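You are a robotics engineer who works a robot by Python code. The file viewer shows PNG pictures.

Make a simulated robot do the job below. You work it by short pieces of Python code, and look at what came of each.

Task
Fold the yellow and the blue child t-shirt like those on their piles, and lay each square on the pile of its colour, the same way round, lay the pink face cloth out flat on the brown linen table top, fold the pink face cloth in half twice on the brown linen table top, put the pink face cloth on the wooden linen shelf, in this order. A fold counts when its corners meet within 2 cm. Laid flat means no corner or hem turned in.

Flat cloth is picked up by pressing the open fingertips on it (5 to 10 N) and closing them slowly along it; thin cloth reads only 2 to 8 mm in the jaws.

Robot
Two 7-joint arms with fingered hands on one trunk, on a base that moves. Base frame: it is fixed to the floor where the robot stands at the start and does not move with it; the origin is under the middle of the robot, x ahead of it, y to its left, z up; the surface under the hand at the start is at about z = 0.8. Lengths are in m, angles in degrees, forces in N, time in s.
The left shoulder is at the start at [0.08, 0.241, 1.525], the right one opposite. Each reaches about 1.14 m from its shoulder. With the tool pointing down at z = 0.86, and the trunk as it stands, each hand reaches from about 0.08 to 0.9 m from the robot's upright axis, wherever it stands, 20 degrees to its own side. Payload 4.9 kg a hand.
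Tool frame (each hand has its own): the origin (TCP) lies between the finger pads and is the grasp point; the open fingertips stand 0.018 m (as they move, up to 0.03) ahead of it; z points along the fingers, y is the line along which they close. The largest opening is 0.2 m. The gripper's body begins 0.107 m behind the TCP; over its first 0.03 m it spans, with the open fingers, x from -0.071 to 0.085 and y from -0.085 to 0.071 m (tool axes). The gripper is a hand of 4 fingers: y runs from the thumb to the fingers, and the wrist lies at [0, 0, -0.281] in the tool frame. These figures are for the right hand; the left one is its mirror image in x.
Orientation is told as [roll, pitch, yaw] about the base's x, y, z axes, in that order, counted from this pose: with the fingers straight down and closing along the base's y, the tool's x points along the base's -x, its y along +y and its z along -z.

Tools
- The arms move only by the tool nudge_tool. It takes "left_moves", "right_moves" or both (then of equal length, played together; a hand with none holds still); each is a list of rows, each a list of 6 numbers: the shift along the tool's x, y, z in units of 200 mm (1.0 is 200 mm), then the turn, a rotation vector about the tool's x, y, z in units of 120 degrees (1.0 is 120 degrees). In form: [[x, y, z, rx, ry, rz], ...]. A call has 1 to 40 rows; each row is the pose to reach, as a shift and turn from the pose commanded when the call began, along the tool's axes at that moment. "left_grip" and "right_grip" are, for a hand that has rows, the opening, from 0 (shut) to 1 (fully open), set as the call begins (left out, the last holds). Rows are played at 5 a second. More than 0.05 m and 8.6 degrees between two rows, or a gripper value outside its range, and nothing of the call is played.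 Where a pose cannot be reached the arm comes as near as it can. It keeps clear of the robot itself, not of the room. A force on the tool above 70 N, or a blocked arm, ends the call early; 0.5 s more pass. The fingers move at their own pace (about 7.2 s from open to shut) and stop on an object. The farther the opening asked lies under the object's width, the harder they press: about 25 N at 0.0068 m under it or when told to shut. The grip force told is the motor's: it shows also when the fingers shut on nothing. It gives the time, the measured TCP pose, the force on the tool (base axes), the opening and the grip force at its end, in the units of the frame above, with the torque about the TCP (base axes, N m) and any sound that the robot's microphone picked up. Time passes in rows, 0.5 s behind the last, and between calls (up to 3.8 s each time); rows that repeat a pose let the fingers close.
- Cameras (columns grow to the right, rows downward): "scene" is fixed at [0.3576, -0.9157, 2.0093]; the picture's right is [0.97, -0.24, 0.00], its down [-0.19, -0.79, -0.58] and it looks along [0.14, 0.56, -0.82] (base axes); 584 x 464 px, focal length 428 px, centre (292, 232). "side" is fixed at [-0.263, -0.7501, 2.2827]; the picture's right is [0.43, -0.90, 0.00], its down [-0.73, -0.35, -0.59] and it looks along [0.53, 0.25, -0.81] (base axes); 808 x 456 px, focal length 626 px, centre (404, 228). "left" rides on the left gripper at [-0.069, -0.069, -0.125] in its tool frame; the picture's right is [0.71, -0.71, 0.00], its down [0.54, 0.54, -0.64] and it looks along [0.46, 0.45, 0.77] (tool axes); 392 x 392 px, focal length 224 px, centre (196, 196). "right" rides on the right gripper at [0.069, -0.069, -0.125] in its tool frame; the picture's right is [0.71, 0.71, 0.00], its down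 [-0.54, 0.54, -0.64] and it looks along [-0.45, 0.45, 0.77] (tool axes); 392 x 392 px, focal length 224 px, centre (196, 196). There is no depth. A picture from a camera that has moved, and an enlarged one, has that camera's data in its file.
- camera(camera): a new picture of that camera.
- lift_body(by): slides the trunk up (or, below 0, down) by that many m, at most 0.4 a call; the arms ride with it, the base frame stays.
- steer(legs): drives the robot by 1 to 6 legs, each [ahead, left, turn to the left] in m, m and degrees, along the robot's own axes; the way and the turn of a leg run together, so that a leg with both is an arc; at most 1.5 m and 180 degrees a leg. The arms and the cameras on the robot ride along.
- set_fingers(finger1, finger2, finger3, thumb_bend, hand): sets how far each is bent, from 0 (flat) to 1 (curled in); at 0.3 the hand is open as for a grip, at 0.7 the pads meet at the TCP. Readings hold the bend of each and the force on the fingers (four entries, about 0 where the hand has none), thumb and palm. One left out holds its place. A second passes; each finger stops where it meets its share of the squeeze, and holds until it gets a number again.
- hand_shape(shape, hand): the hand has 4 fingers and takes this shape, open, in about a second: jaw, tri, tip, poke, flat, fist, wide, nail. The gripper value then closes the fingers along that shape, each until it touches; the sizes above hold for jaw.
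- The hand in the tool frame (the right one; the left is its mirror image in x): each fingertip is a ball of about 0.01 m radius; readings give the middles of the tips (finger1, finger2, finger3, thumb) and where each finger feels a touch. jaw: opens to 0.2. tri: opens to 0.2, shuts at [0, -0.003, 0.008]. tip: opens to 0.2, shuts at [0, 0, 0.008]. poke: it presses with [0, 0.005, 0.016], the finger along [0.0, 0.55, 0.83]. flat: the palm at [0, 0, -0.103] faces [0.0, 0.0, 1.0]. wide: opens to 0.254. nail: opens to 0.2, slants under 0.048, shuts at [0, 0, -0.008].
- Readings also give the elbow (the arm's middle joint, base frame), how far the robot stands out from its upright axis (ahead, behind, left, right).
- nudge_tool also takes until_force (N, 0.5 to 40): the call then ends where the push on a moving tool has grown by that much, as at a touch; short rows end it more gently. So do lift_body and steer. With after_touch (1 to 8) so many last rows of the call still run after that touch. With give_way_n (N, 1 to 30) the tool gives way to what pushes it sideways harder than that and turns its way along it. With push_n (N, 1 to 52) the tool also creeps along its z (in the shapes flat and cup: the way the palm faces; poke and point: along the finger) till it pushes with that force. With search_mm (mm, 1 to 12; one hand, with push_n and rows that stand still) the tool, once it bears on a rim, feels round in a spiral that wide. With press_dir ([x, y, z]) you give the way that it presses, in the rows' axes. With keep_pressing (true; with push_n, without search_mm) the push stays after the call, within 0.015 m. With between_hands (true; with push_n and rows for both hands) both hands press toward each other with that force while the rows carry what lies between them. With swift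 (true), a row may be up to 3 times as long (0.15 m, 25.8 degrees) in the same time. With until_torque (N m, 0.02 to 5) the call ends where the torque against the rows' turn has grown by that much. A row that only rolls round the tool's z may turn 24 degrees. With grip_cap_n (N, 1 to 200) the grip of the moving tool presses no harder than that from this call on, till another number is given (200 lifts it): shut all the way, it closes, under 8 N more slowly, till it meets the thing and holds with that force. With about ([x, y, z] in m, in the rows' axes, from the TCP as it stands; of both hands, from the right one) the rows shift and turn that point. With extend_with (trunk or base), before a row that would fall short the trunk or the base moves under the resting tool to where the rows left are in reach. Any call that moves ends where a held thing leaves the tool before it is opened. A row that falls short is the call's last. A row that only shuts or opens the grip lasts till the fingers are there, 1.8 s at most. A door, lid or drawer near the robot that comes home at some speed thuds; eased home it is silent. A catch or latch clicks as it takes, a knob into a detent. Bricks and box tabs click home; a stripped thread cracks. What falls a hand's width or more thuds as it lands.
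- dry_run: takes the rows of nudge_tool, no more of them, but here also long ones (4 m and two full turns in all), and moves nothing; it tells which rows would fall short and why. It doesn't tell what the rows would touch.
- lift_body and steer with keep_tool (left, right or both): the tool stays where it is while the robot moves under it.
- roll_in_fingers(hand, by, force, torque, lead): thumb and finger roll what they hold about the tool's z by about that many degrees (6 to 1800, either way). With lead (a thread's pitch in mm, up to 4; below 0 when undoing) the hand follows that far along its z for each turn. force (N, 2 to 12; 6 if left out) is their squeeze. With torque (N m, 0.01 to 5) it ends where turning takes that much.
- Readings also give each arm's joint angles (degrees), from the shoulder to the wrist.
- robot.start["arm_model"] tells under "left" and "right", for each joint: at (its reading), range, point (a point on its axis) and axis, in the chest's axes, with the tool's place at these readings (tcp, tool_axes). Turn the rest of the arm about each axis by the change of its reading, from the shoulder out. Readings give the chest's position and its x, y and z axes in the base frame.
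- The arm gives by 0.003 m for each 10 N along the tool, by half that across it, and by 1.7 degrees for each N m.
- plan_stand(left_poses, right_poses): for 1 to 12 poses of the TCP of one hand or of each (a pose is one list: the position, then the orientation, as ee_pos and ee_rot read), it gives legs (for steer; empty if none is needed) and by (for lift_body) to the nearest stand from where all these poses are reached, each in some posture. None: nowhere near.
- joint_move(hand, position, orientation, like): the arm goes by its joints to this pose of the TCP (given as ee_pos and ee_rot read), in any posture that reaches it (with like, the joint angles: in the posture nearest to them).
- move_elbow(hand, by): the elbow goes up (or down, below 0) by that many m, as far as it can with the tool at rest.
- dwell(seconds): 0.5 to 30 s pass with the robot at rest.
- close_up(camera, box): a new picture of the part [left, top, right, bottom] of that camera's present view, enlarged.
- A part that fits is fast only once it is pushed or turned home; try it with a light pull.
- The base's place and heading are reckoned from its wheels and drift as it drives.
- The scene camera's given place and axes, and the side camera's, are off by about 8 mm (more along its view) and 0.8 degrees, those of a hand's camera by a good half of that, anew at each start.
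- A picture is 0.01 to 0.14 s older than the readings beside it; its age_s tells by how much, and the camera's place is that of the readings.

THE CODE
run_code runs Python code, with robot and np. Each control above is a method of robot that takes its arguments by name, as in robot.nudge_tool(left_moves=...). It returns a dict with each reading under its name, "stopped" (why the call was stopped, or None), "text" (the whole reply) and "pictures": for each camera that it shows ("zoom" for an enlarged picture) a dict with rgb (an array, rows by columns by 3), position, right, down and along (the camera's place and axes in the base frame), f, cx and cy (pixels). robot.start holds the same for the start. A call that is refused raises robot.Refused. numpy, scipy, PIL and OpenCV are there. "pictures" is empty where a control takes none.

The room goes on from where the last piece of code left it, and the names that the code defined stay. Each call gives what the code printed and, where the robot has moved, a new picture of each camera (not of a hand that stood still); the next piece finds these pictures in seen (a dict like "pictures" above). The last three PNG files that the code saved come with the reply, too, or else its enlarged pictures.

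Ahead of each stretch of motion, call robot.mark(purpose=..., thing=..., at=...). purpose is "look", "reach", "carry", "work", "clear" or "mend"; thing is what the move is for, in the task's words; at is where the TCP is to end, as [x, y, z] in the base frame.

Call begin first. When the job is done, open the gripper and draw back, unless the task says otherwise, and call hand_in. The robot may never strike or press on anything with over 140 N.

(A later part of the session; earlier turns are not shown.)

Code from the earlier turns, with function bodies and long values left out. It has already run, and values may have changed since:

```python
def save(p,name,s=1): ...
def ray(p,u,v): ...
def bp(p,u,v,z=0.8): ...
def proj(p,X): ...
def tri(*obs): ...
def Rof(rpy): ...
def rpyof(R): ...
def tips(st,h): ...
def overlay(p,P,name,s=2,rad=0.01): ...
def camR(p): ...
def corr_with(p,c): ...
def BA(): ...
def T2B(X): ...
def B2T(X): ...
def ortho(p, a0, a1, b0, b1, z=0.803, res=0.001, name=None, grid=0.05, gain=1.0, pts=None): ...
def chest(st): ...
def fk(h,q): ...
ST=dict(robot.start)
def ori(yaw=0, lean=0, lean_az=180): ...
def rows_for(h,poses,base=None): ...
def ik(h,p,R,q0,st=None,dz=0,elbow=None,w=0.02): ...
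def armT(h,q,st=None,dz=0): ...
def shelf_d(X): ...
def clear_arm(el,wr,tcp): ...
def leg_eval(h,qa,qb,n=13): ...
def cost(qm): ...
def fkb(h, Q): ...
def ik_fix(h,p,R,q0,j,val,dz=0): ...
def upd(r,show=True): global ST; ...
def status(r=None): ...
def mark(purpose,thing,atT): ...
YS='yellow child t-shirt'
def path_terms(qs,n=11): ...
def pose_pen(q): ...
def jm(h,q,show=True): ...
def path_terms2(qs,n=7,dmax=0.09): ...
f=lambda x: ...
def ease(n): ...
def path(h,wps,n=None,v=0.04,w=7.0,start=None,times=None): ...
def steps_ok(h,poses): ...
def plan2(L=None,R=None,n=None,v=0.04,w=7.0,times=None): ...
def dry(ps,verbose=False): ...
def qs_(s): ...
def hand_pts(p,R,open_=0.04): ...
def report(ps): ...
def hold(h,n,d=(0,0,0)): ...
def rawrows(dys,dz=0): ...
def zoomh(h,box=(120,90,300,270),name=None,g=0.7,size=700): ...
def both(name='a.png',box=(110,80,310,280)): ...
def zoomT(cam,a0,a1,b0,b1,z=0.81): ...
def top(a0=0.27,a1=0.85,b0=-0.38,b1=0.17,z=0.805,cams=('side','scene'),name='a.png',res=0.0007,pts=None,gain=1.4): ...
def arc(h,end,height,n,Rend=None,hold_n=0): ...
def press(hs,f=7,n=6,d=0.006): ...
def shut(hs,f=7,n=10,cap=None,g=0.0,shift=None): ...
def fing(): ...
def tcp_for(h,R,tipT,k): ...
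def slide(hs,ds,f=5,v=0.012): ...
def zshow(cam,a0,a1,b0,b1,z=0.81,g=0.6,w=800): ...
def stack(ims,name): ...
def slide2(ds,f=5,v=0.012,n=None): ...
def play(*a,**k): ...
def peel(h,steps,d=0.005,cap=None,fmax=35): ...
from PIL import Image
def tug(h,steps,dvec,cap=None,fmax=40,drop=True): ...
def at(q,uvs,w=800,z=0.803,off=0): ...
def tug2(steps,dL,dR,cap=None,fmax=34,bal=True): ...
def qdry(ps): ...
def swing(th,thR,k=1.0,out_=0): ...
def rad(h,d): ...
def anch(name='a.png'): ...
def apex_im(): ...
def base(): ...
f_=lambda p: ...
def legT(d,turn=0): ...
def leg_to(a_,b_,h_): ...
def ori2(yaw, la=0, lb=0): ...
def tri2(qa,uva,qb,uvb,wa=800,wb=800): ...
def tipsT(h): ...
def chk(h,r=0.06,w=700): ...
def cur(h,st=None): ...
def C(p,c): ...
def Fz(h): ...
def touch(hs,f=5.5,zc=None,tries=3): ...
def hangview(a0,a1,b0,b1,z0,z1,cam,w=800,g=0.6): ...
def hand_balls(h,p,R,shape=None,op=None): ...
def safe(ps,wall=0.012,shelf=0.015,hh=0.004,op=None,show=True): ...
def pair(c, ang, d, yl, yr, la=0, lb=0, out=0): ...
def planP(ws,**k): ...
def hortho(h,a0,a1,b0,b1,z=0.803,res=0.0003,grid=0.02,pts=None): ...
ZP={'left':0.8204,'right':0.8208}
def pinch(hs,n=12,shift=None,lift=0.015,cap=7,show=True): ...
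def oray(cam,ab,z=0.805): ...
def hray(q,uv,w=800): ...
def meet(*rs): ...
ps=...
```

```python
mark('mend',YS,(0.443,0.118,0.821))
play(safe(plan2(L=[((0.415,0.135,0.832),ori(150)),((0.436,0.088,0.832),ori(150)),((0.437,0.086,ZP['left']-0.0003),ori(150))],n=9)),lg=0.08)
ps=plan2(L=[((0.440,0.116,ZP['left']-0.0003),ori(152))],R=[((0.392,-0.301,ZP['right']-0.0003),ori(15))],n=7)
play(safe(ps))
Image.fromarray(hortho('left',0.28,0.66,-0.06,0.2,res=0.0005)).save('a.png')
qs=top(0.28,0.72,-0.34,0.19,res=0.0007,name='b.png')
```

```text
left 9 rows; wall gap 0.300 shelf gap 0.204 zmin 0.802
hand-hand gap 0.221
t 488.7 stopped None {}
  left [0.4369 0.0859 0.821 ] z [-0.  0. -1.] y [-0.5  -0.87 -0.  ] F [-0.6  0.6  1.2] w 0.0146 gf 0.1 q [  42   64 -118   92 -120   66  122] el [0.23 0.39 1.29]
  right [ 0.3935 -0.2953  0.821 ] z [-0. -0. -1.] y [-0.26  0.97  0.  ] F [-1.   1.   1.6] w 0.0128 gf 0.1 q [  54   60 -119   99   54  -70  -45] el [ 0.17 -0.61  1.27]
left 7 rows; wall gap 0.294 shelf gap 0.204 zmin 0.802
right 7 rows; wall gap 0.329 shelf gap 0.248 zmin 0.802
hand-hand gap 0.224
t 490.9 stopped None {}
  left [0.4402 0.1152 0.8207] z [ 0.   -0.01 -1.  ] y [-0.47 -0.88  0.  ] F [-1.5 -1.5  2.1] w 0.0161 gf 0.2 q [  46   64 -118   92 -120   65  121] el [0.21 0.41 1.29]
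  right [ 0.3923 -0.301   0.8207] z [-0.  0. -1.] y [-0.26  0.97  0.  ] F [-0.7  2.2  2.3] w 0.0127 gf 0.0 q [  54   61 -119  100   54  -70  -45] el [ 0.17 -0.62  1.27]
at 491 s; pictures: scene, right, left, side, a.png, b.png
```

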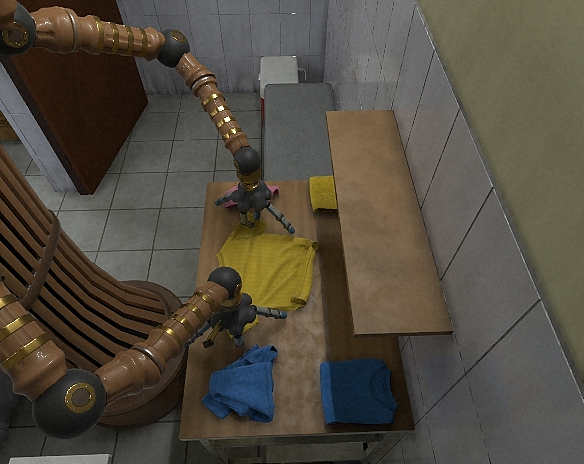

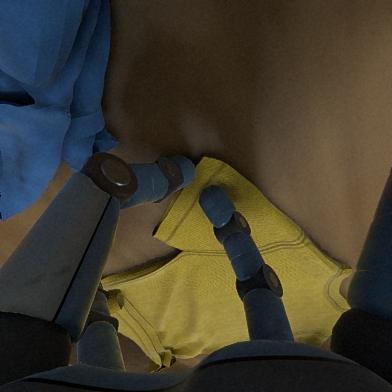

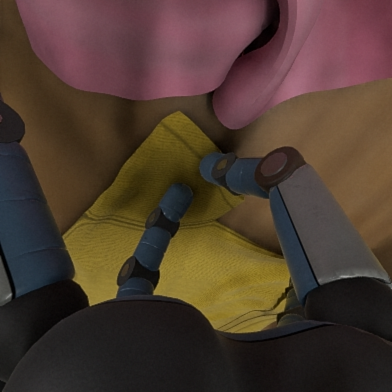

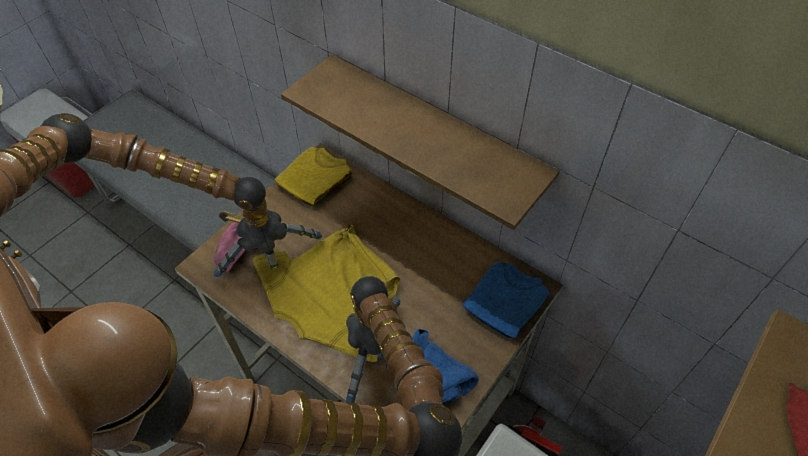

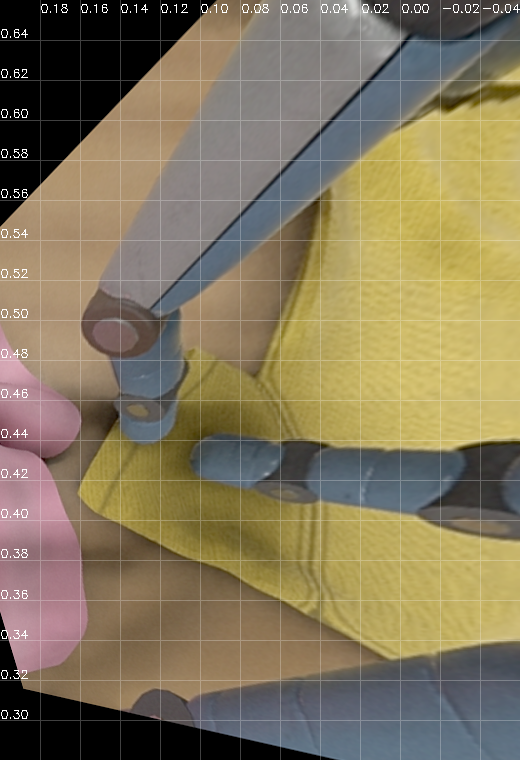

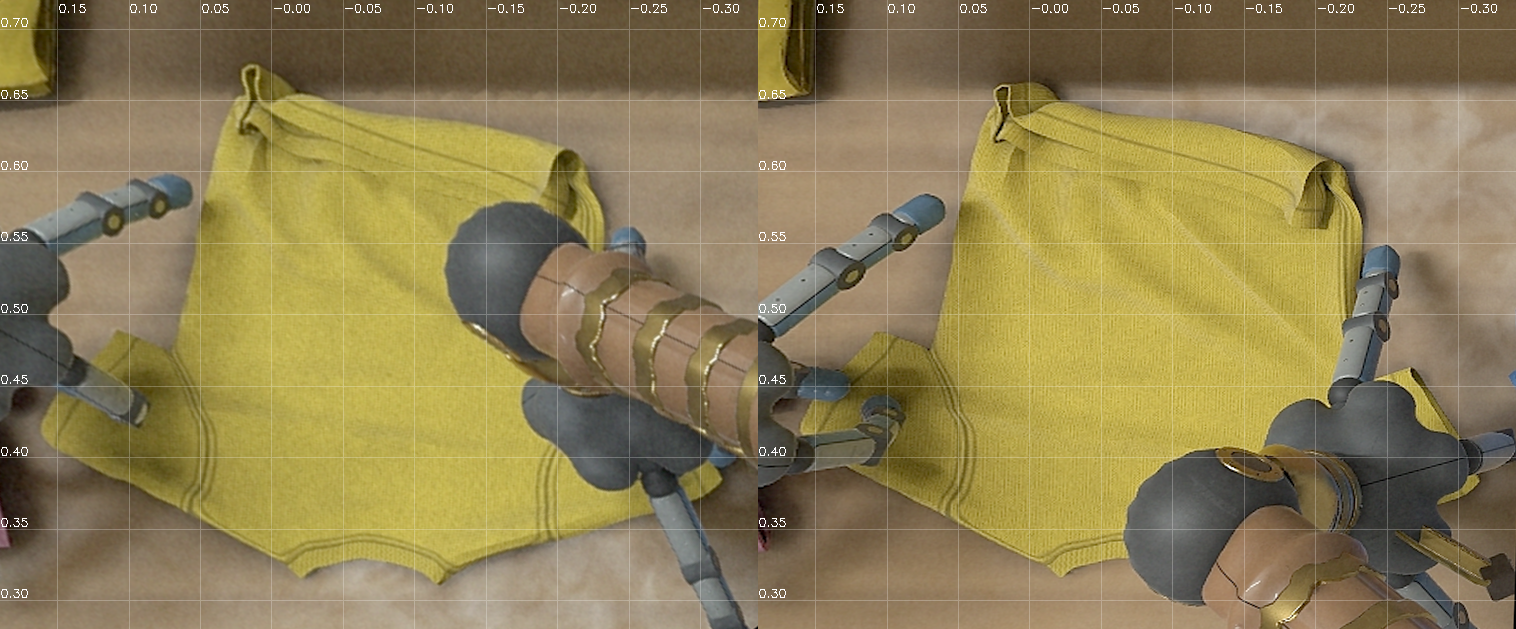

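```python
import inspect
qs=top(0.25,0.87,-0.42,0.25,res=0.0008)
im,q=zshow('side',0.5,0.75,-0.28,0.12,w=900); im2,q2=zshow('scene',0.5,0.75,-0.28,0.12,w=900)
stack([im,im2],'b.png')
Image.fromarray(robot.camera(camera='side')['pictures']['side']['rgb']).save('c.png')
status()
```

```text
left [0.4402 0.1152 0.8207] z [ 0.   -0.01 -1.  ] y [-0.47 -0.88  0.  ] F [-1.5 -1.5  2.1] w 0.0161 gf 0.2 q [  46   64 -118   92 -120   65  121] el [0.21 0.41 1.29]
  right [ 0.3923 -0.301   0.8207] z [-0.  0. -1.] y [-0.26  0.97  0.  ] F [-0.7  2.2  2.3] w 0.0127 gf 0.0 q [  54   61 -119  100   54  -70  -45] el [ 0.17 -0.62  1.27]
at 491 s; pictures: a.png, b.png, c.png
```

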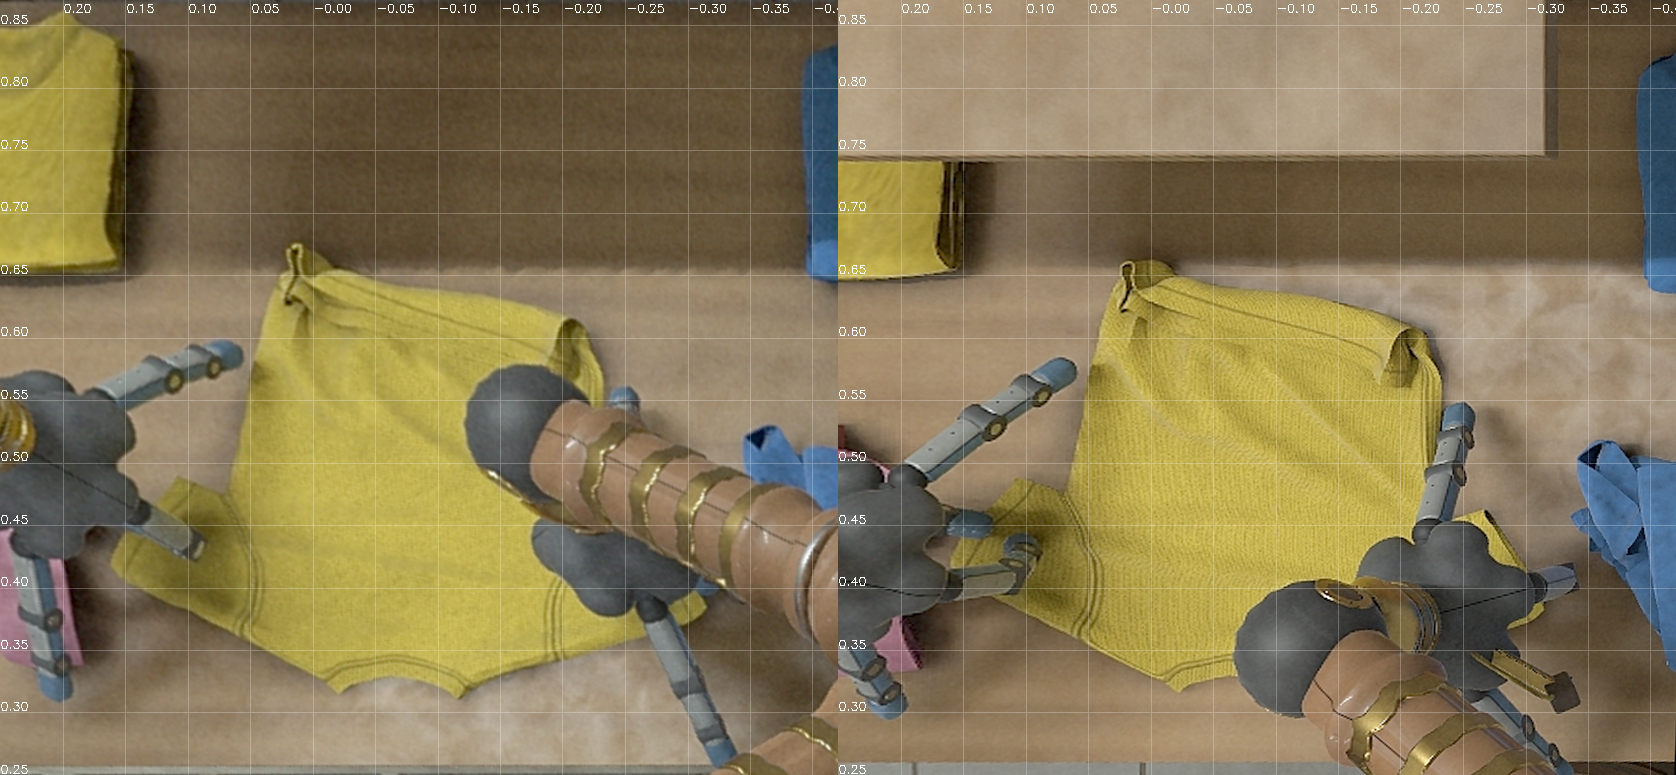

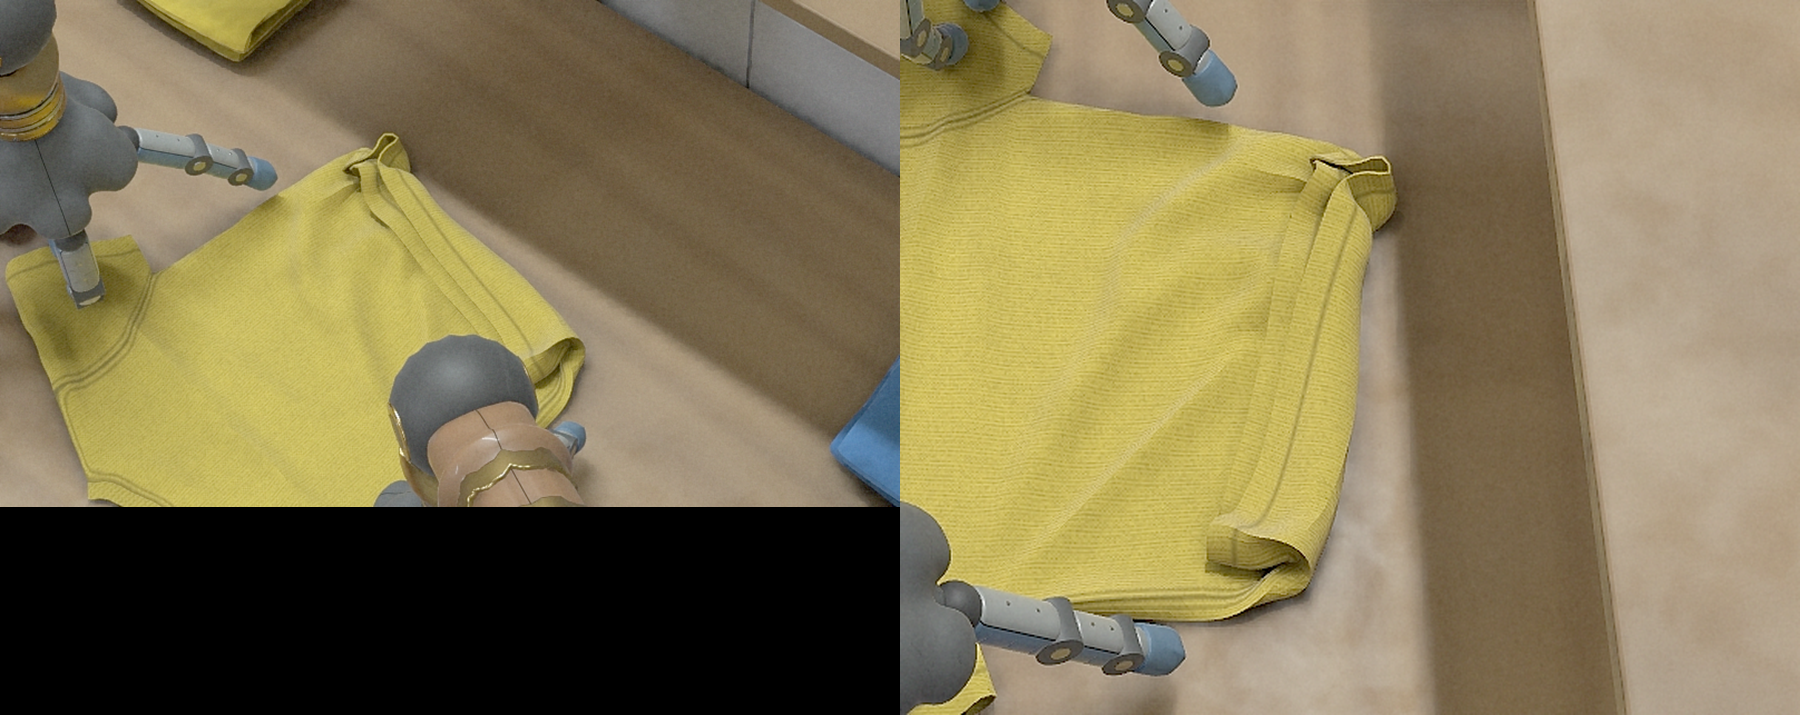

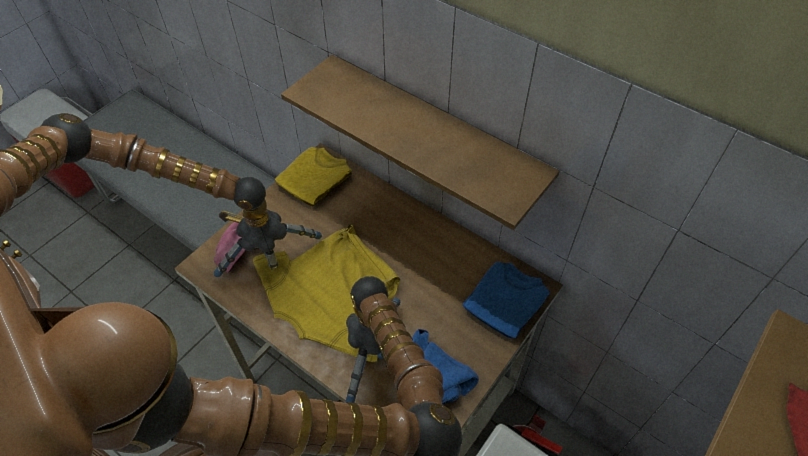

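```python
for h in('left','right'): print(h,tipsT(h).round(3), np.round(ST[h+'_fingertips'],4))
print(ZP)
imL=hortho('left',0.5,0.74,-0.26,0.1,res=0.0004); imR=hortho('right',0.5,0.74,-0.26,0.1,res=0.0004)
stack([imL,imR],'a.png')
```

```text
left [[0.312 0.184 0.833]
 [0.432 0.1   0.814]
 [0.569 0.047 0.835]
 [0.448 0.132 0.812]] [[-0.1458 -0.0002 -0.0132]
 [ 0.0002  0.0176  0.0072]
 [ 0.1459  0.0001 -0.0139]
 [-0.0005 -0.0184  0.0085]]
right [[ 0.251 -0.339  0.834]
 [ 0.388 -0.286  0.813]
 [ 0.532 -0.263  0.831]
 [ 0.397 -0.317  0.812]] [[ 0.1462  0.0002 -0.013 ]
 [ 0.0003  0.0156  0.0082]
 [-0.1443  0.0002 -0.0106]
 [-0.0001 -0.0164  0.0083]]
{'left': 0.8204, 'right': 0.8208}
at 491 s; pictures: a.png
```

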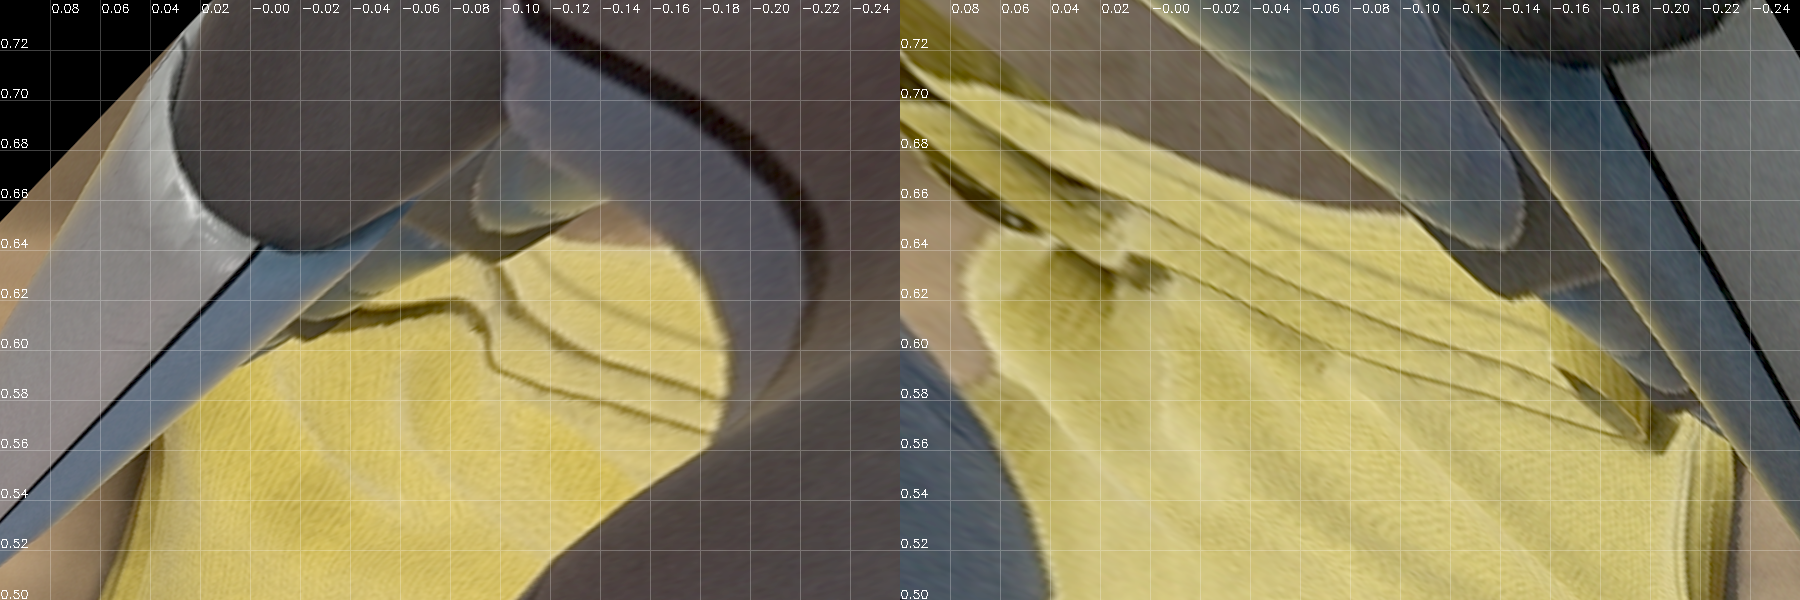

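```python
def gap(Lp,Rp,opl,opr):
    Pl,rl=hand_balls('left',*Lp,op=opl); Pr,rr=hand_balls('right',*Rp,op=opr)
    return (np.linalg.norm(Pl[:,None]-Pr[None],axis=-1)-rl[:,None]-rr[None]).min()
Lp=(np.array([0.596,-0.103,0.826]),ori(161))
for pin in [(0.37,-0.10),(0.37,-0.13),(0.36,-0.16)]:
    print(pin,[(y,round(gap(Lp,(np.array([*pin,0.82]),ori(y)),0.10,0.013),3)) for y in range(-75,46,15)])
```

```text
(0.37, -0.1) [(-75, np.float64(0.013)), (-60, np.float64(0.011)), (-45, np.float64(0.021)), (-30, np.float64(0.037)), (-15, np.float64(0.045)), (0, np.float64(0.016)), (15, np.float64(-0.009)), (30, np.float64(-0.002)), (45, np.float64(0.023))]
(0.37, -0.13) [(-75, np.float64(0.036)), (-60, np.float64(0.026)), (-45, np.float64(0.026)), (-30, np.float64(0.036)), (-15, np.float64(0.039)), (0, np.float64(0.044)), (15, np.float64(0.012)), (30, np.float64(-0.019)), (45, np.float64(-0.004))]
(0.36, -0.16) [(-75, np.float64(0.067)), (-60, np.float64(0.055)), (-45, np.float64(0.052)), (-30, np.float64(0.056)), (-15, np.float64(0.051)), (0, np.float64(0.045)), (15, np.float64(0.038)), (30, np.float64(0.008)), (45, np.float64(-0.016))]
at 491 s; pictures: none, as the robot has not moved
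```

```python
pL,RL=cur('left'); pR,RR=cur('right')
L=[(pL+[0,0,0.025],RL),(np.array([0.56,0.01,0.865]),ori(157)),(np.array([0.596,-0.103,0.845]),ori(161))]
R_=[(pR+[0,0,0.02],RR),(np.array([0.372,-0.19,0.845]),ori(0)),(np.array([0.37,-0.115,0.827]),ori(-12))]
ps=safe(plan2(L=L,R=R_,n=16,times=[0.18,0.6,1]),op=0.08)
mark('reach',YS,[0.596,-0.103,0.845])
play(ps,lg=0.5,rg_=0.25)
for h in('left','right'): print(h,tipsT(h).round(3))
imL=hortho('left',0.5,0.74,-0.26,0.1,z=0.808,res=0.0004,pts=tipsT('left')[[1,3]]*[1,1,0]+[0,0,0.808])
stack([imL],'a.png')
```

```text
left 16 rows; wall gap 0.129 shelf gap 0.049 zmin 0.809
right 16 rows; wall gap 0.329 shelf gap 0.244 zmin 0.808
hand-hand gap 0.038
t 495.3 stopped None {}
  left [ 0.596  -0.102   0.8432] z [-0. -0. -1.] y [-0.33 -0.95  0.  ] F [-0.9  0.6  0.3] w 0.1012 gf 0.0 q [   6   64  -98   49 -106   67  120] el [0.31 0.15 1.3 ]
  right [ 0.3696 -0.1158  0.8263] z [ 0. -0. -1.] y [ 0.2   0.98 -0.  ] F [-1.9 -2.5  0. ] w 0.0497 gf 0.2 q [  36   48 -107   97   45  -82   -8] el [ 0.2  -0.49  1.19]
left [[ 0.458 -0.054  0.857]
 [ 0.577 -0.16   0.835]
 [ 0.734 -0.15   0.857]
 [ 0.615 -0.045  0.835]]
right [[ 0.226 -0.086  0.839]
 [ 0.378 -0.081  0.819]
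 [ 0.511 -0.145  0.837]
 [ 0.362 -0.15   0.818]]
at 495 s; pictures: scene, right, left, side, a.png
```

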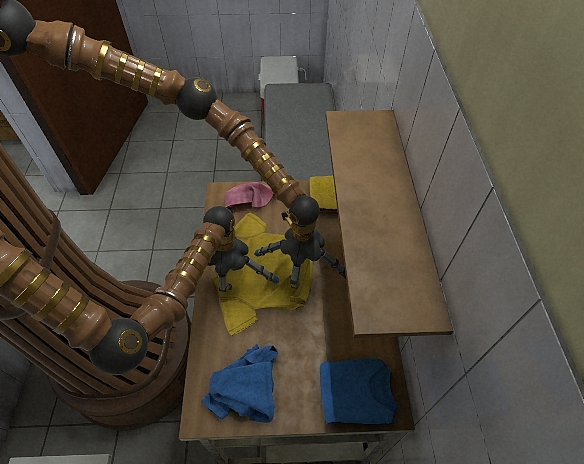

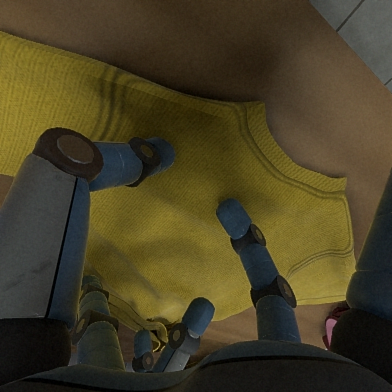

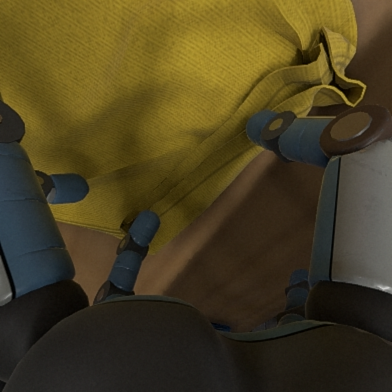

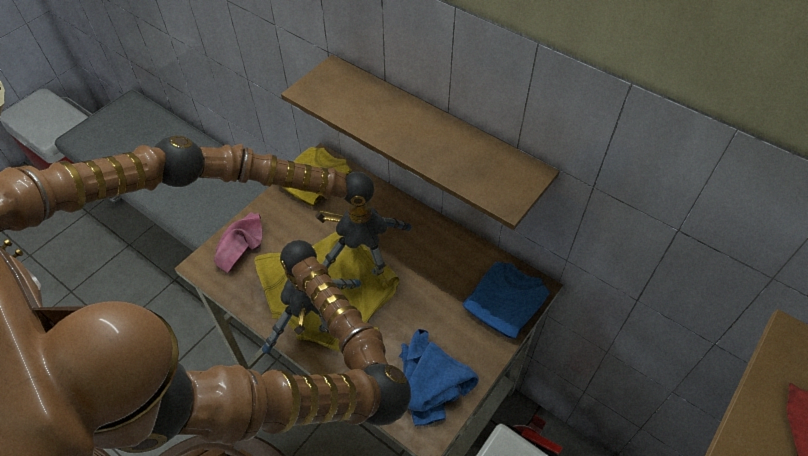

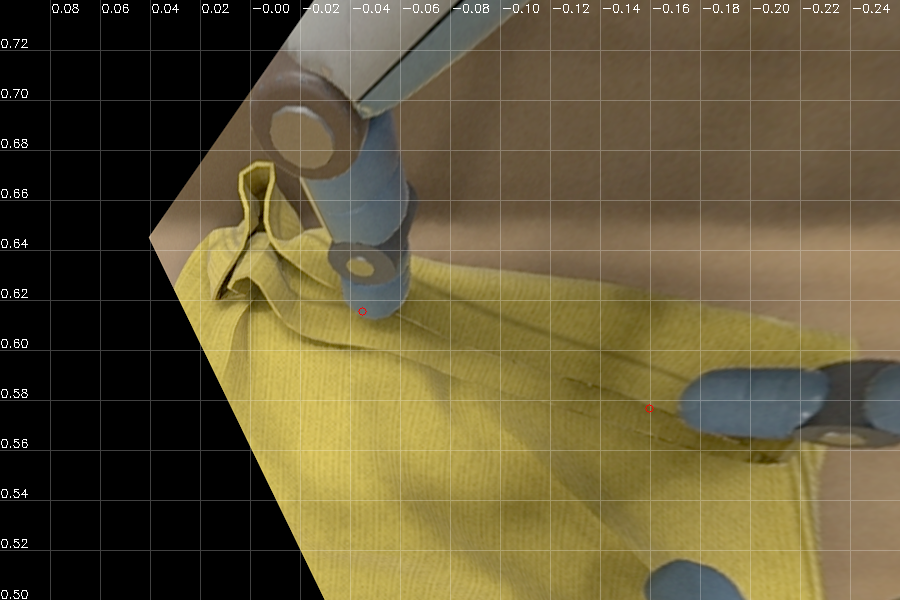

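```python
def forearm_gap(h):
    p,R=cur(h); w=p+R@np.array([0,0,-0.281]); e=B2T(ST[h+'_elbow'])
    P=w+np.outer(np.linspace(0,1,30),e-w); return round(float(shelf_d(P).min()-0.046),3)
mark('work',YS,[0.70,-0.125,0.8234])
ps=plan2(L=[(np.array([0.595,-0.103,0.8236]),ori(161))],R=[(np.array([0.37,-0.115,0.8197]),ori(-12))],n=5)
play(ps)
L=[(np.array([0.655,-0.116,0.8234]),ori2(166,-3,0))]
ps=safe(plan2(L=L,n=9)); play(ps)
print(forearm_gap('left'))
imL=hortho('left',0.54,0.78,-0.26,0.1,z=0.808,res=0.0004,pts=tipsT('left')[[1,3]]*[1,1,0]+[0,0,0.808])
stack([imL],'a.png')
im,q=zshow('side',0.5,0.75,-0.28,0.12,w=900); im2,q2=zshow('scene',0.5,0.75,-0.28,0.12,w=900)
stack([im,im2],'b.png')
```

```text
t 496.6 stopped None {}
  left [ 0.5945 -0.1037  0.8245] z [ 0.    0.01 -1.  ] y [-0.33 -0.95 -0.01] F [ 0.1 -0.6  0.2] w 0.101 gf 0.0 q [   4   62  -98   46 -106   65  119] el [0.31 0.14 1.29]
  right [ 0.3702 -0.1151  0.821 ] z [-0.    0.01 -1.  ] y [0.21 0.98 0.01] F [-1.6 -1.6  4.4] w 0.0499 gf 0.0 q [  37   47 -107   96   45  -82   -8] el [ 0.2  -0.49  1.19]
left 9 rows; wall gap 0.067 shelf gap 0.038 zmin 0.805
hand-hand gap 0.038
DRY left hand would fall short: row 8, 9 (row 8: the arm is stretched; short by 0.005 m and 0.0 degrees; the last pose is in reach with the trunk moved by -0.05 m; with extend_with the robot looks for a place from which the rows are in reach)
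left fingertips at the last pose, as now bent (base frame): [[0.485, -0.19, 0.828], [0.591, -0.308, 0.814], [0.747, -0.317, 0.844], [0.644, -0.2, 0.815]]
Traceback (most recent call last):
  File "code169", line 8, in <module>
    ps=safe(plan2(L=L,n=9)); play(ps)
                             ~~~~^^^^
  File "code76", line 3, in play
    r=_play(*a,**k)
  File "code33", line 34, in play
    if check and not dry(part): raise RuntimeError('dry run falls short')
                                ^^^^^^^^^^^^^^^^^^^^^^^^^^^^^^^^^^^^^^^^^
RuntimeError: dry run falls short
at 497 s; pictures: scene, right, left, side
```

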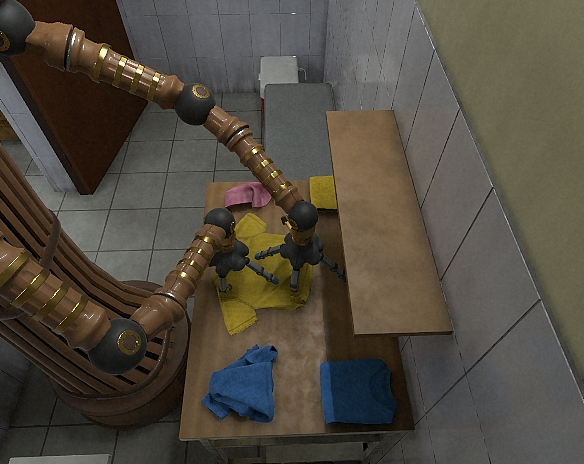

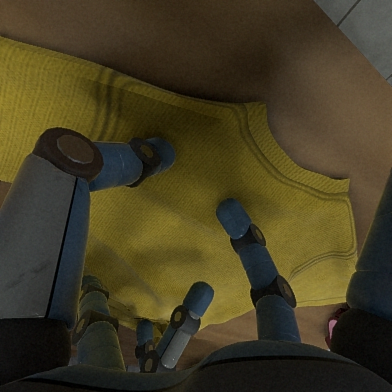

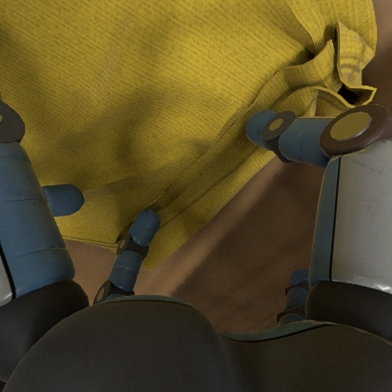

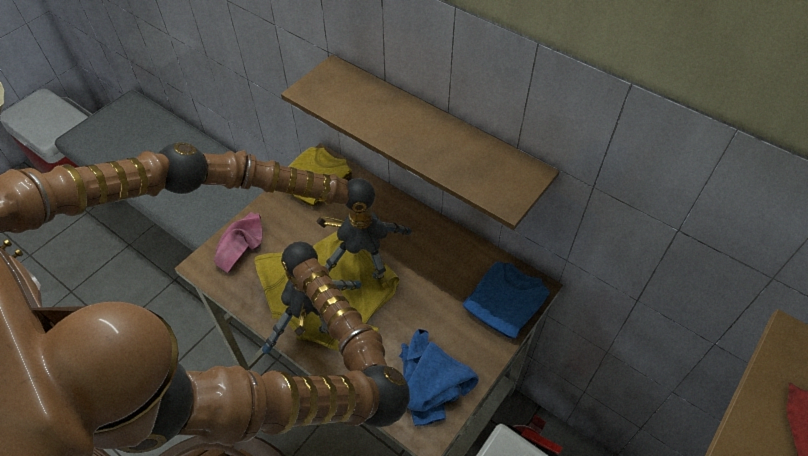

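```python
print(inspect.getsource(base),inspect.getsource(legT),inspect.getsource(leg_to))
print({k:[j.get('range') for j in v['joints']] if isinstance(v,dict) and 'joints' in v else type(v) for k,v in robot.start['arm_model'].items()})
print(base())
print([ (k,ST[k]) for k in ST if 'stands' in k or 'out' in k])
```

```text
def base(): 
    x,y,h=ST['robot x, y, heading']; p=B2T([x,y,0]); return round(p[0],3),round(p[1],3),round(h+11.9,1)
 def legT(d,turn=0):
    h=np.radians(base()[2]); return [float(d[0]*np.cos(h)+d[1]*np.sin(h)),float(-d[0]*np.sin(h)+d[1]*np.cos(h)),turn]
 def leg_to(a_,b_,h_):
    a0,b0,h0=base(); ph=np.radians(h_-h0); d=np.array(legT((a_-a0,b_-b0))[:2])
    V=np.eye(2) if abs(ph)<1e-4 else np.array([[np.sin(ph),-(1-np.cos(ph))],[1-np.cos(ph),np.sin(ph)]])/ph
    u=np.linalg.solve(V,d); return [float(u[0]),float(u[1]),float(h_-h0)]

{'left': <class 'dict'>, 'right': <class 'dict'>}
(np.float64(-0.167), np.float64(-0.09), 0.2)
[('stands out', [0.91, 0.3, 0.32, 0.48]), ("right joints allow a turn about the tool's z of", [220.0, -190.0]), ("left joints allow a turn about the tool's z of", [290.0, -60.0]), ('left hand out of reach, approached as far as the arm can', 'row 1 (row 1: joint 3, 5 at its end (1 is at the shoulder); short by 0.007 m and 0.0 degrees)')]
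at 497 s; pictures: none, as the robot has not moved
```

```python
print(robot.start['arm_model']['left'].keys())
am=robot.start['arm_model']['left']
print({k:(v if k in('range',) else None) for k,v in am.items()})
mark('work',YS,[0.595,-0.103,0.8236])
r=upd(robot.steer(legs=[legT((0.09,0))],keep_tool='both'))
print(base())
qs=chk('left',r=0.09)
```

```text
dict_keys(['at', 'range', 'point', 'axis', 'slides', 'tcp', 'tool_axes'])
{'at': None, 'range': [[-107.0, 107.0], [-66.0, 124.0], [-147.0, 147.0], [2.0, 147.0], [-164.0, 164.0], [-115.0, 115.0], [-172.0, 172.0]], 'point': None, 'axis': None, 'slides': None, 'tcp': None, 'tool_axes': None}
t 498.9 stopped None {}
  left [ 0.5929 -0.104   0.8241] z [ 0.    0.01 -1.  ] y [-0.33 -0.94 -0.01] F [ 0.4 -0.3  1.5] w 0.1002 gf 0.0 q [  14   62 -106   70 -114   68  135] el [0.39 0.21 1.28]
  right [ 0.3689 -0.1147  0.8211] z [-0.    0.01 -1.  ] y [0.21 0.98 0.01] F [0.5 0.4 2.9] w 0.051 gf 0.0 q [  43   45 -117  107   39  -84    0] el [ 0.25 -0.51  1.18]
(np.float64(-0.074), np.float64(-0.088), 0.4)
at 499 s; pictures: scene, side, a.png
```

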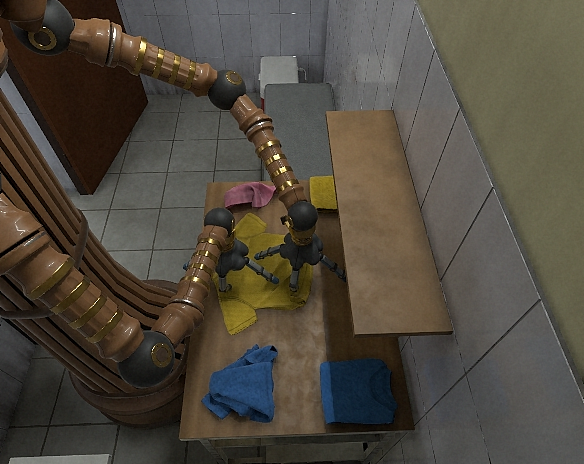

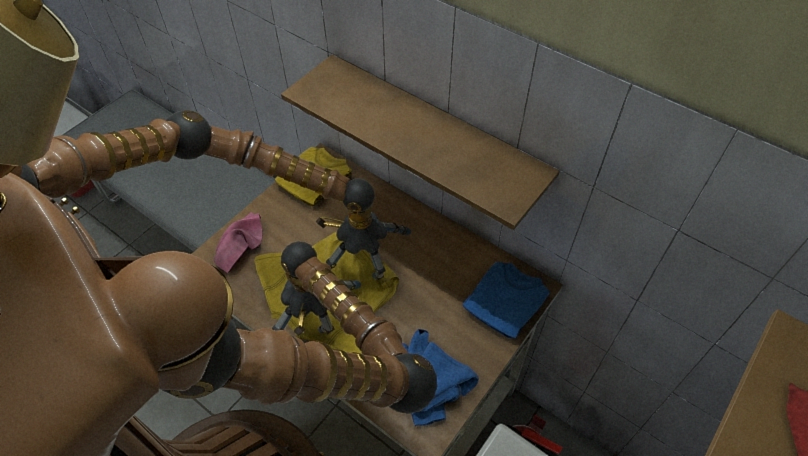

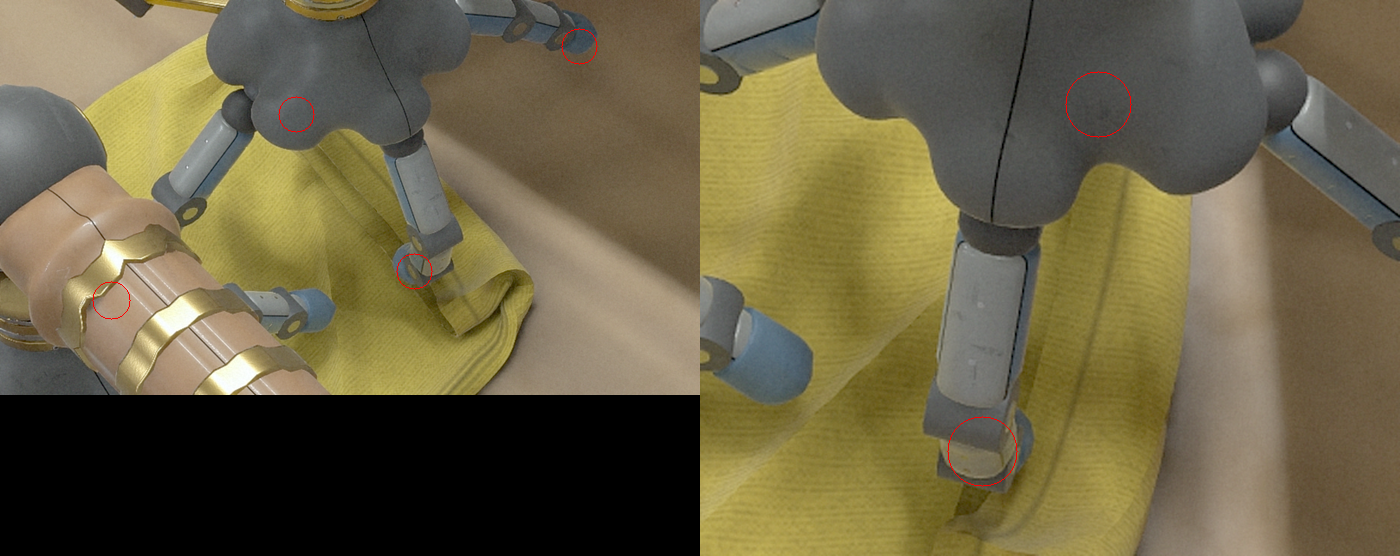

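```python
mark('work',YS,[0.655,-0.116,0.823])
L=[(np.array([0.597,-0.104,0.8226]),ori(161)),(np.array([0.655,-0.116,0.8228]),ori2(166,-3,0))]
R_=[(np.array([0.369,-0.1147,0.8198]),ori(-12))]*2
ps=safe(plan2(L=L,R=R_,n=10,times=[0.15,1])); play(ps)
print(forearm_gap('left'))
imL=hortho('left',0.54,0.78,-0.26,0.1,z=0.808,res=0.0004,pts=tipsT('left')[[1,3]]*[1,1,0]+[0,0,0.808])
stack([imL],'a.png')
im,q=zshow('side',0.5,0.75,-0.28,0.12,w=900); im2,q2=zshow('scene',0.5,0.75,-0.28,0.12,w=900)
stack([im,im2],'b.png')
```

```text
left 10 rows; wall gap 0.067 shelf gap 0.039 zmin 0.804
right 10 rows; wall gap 0.351 shelf gap 0.272 zmin 0.802
hand-hand gap 0.037
t 501.4 stopped None {}
  left [ 0.6542 -0.1159  0.8233] z [ 0.05 -0.01 -1.  ] y [-0.24 -0.97 -0.01] F [-1.6 -0.1 -1.1] w 0.0988 gf 0.0 q [   8   62 -101   58 -112   64  133] el [0.39 0.17 1.28]
  right [ 0.3688 -0.1149  0.8209] z [-0. -0. -1.] y [ 0.21  0.98 -0.  ] F [0.1 1.  4.2] w 0.0506 gf 0.1 q [  43   45 -116  107   40  -84    0] el [ 0.25 -0.51  1.18]
0.038
at 501 s; pictures: scene, left, side, a.png, b.png
```

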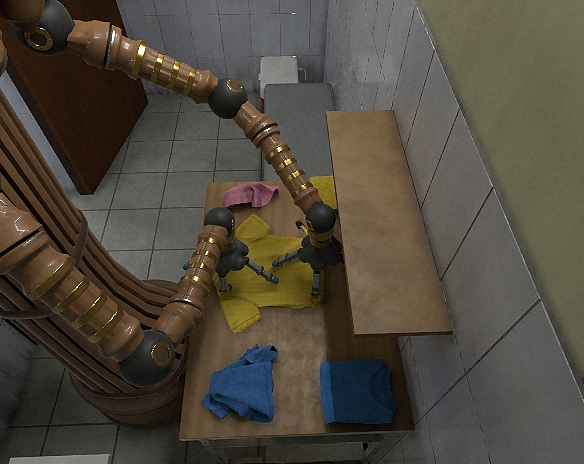

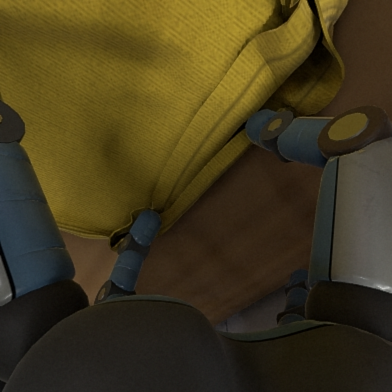

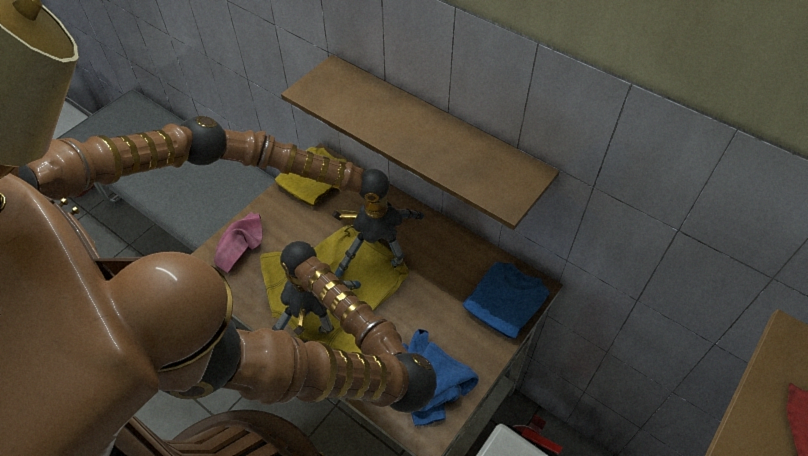

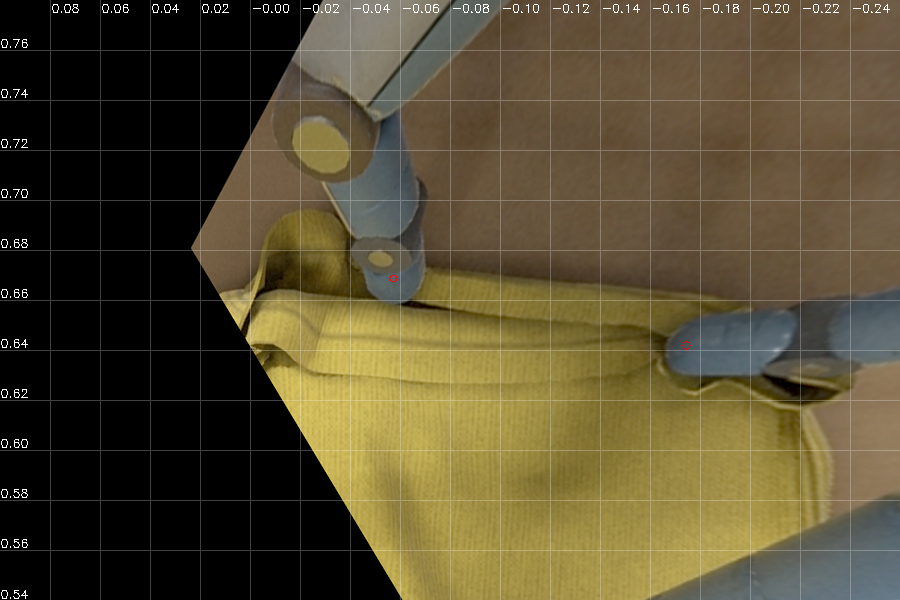

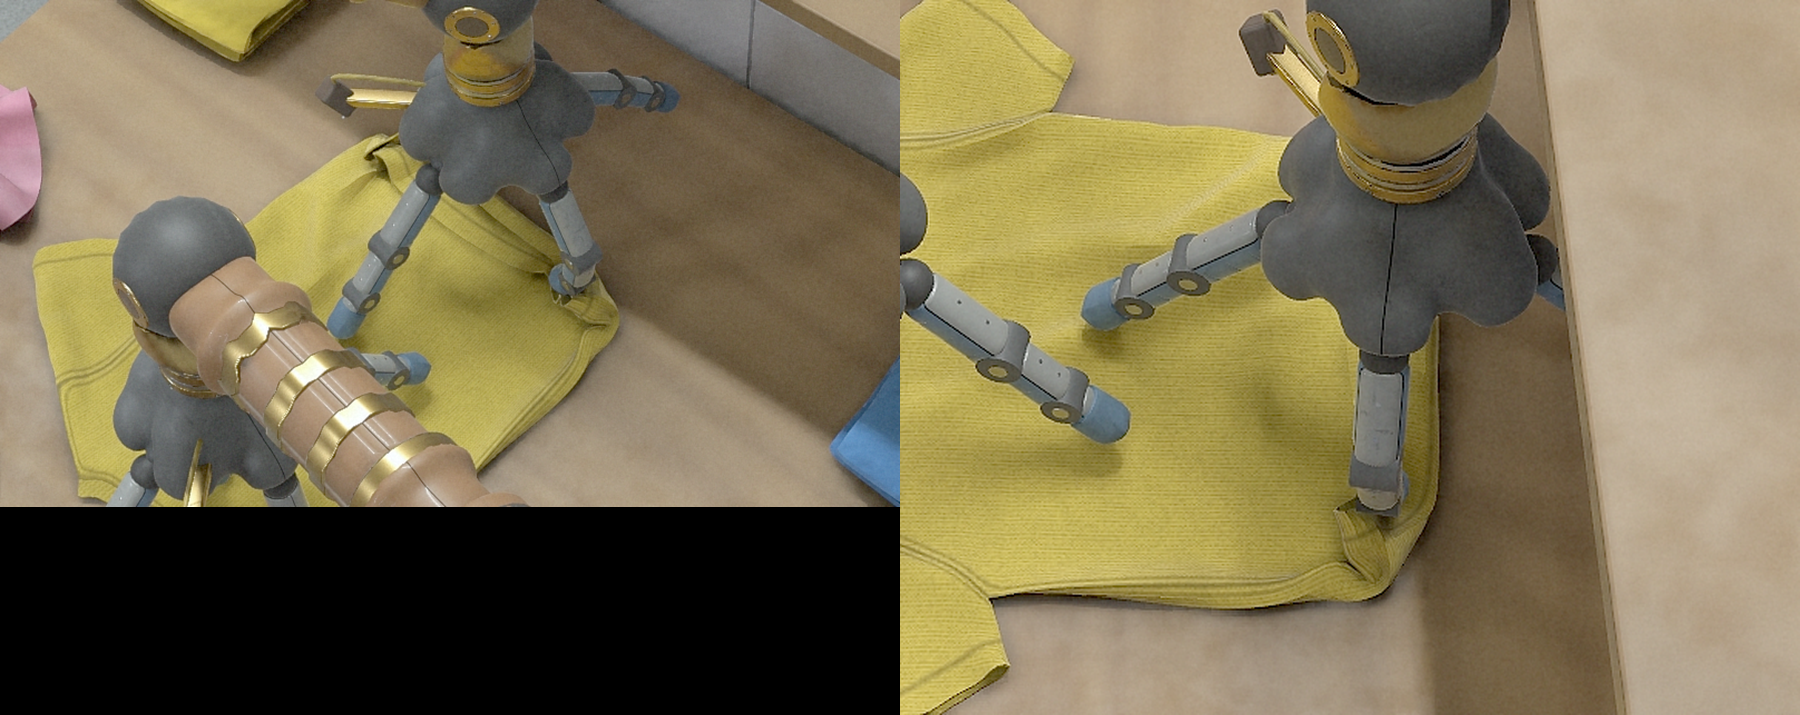

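```python
mark('work',YS,[0.712,-0.128,0.822])
L=[(np.array([0.712,-0.128,0.8218]),ori2(171,-5,0))]
ps=safe(plan2(L=L,n=9),wall=0.008); play(ps)
print(forearm_gap('left'))
imL=hortho('left',0.54,0.78,-0.26,0.1,z=0.808,res=0.0004,pts=tipsT('left')[[1,3]]*[1,1,0]+[0,0,0.808])
stack([imL],'a.png')
im,q=zshow('side',0.5,0.75,-0.28,0.12,w=900); im2,q2=zshow('scene',0.5,0.75,-0.28,0.12,w=900)
stack([im,im2],'b.png')
```

```text
left 9 rows; wall gap 0.008 shelf gap 0.032 zmin 0.803
Traceback (most recent call last):
  File "code173", line 3, in <module>
    ps=safe(plan2(L=L,n=9),wall=0.008); play(ps)
  File "code131", line 19, in safe
    assert w>wall and s>shelf
           ^^^^^^^^^^^^^^^^^^
AssertionError
at 501 s; pictures: none, as the robot has not moved
```

```python
mark('work',YS,[0.706,-0.128,0.822])
L=[(np.array([0.706,-0.128,0.8218]),ori2(168,-5,0))]
ps=safe(plan2(L=L,n=8),wall=0.012); play(ps)
print(forearm_gap('left'))
imL=hortho('left',0.54,0.78,-0.26,0.1,z=0.808,res=0.0004,pts=tipsT('left')[[1,3]]*[1,1,0]+[0,0,0.808])
stack([imL],'a.png')
im,q=zshow('side',0.5,0.75,-0.28,0.12,w=900); im2,q2=zshow('scene',0.5,0.75,-0.28,0.12,w=900)
stack([im,im2],'b.png')
```

```text
left 8 rows; wall gap 0.015 shelf gap 0.032 zmin 0.803
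hand-hand gap 0.037
t 503.5 stopped None {}
  left [ 0.7067 -0.1292  0.8214] z [ 0.08  0.   -1.  ] y [-0.21 -0.98 -0.02] F [-1.3  0.8  1.5] w 0.0989 gf 0.0 q [  -1   62  -97   41 -109   61  126] el [0.39 0.11 1.29]
  right [ 0.3689 -0.1151  0.8209] z [-0. -0. -1.] y [ 0.21  0.98 -0.  ] F [-0.2  1.   4.3] w 0.0505 gf 0.1 q [  43   45 -116  107   40  -84    0] el [ 0.25 -0.51  1.18]
0.016
at 504 s; pictures: scene, left, side, a.png, b.png
```

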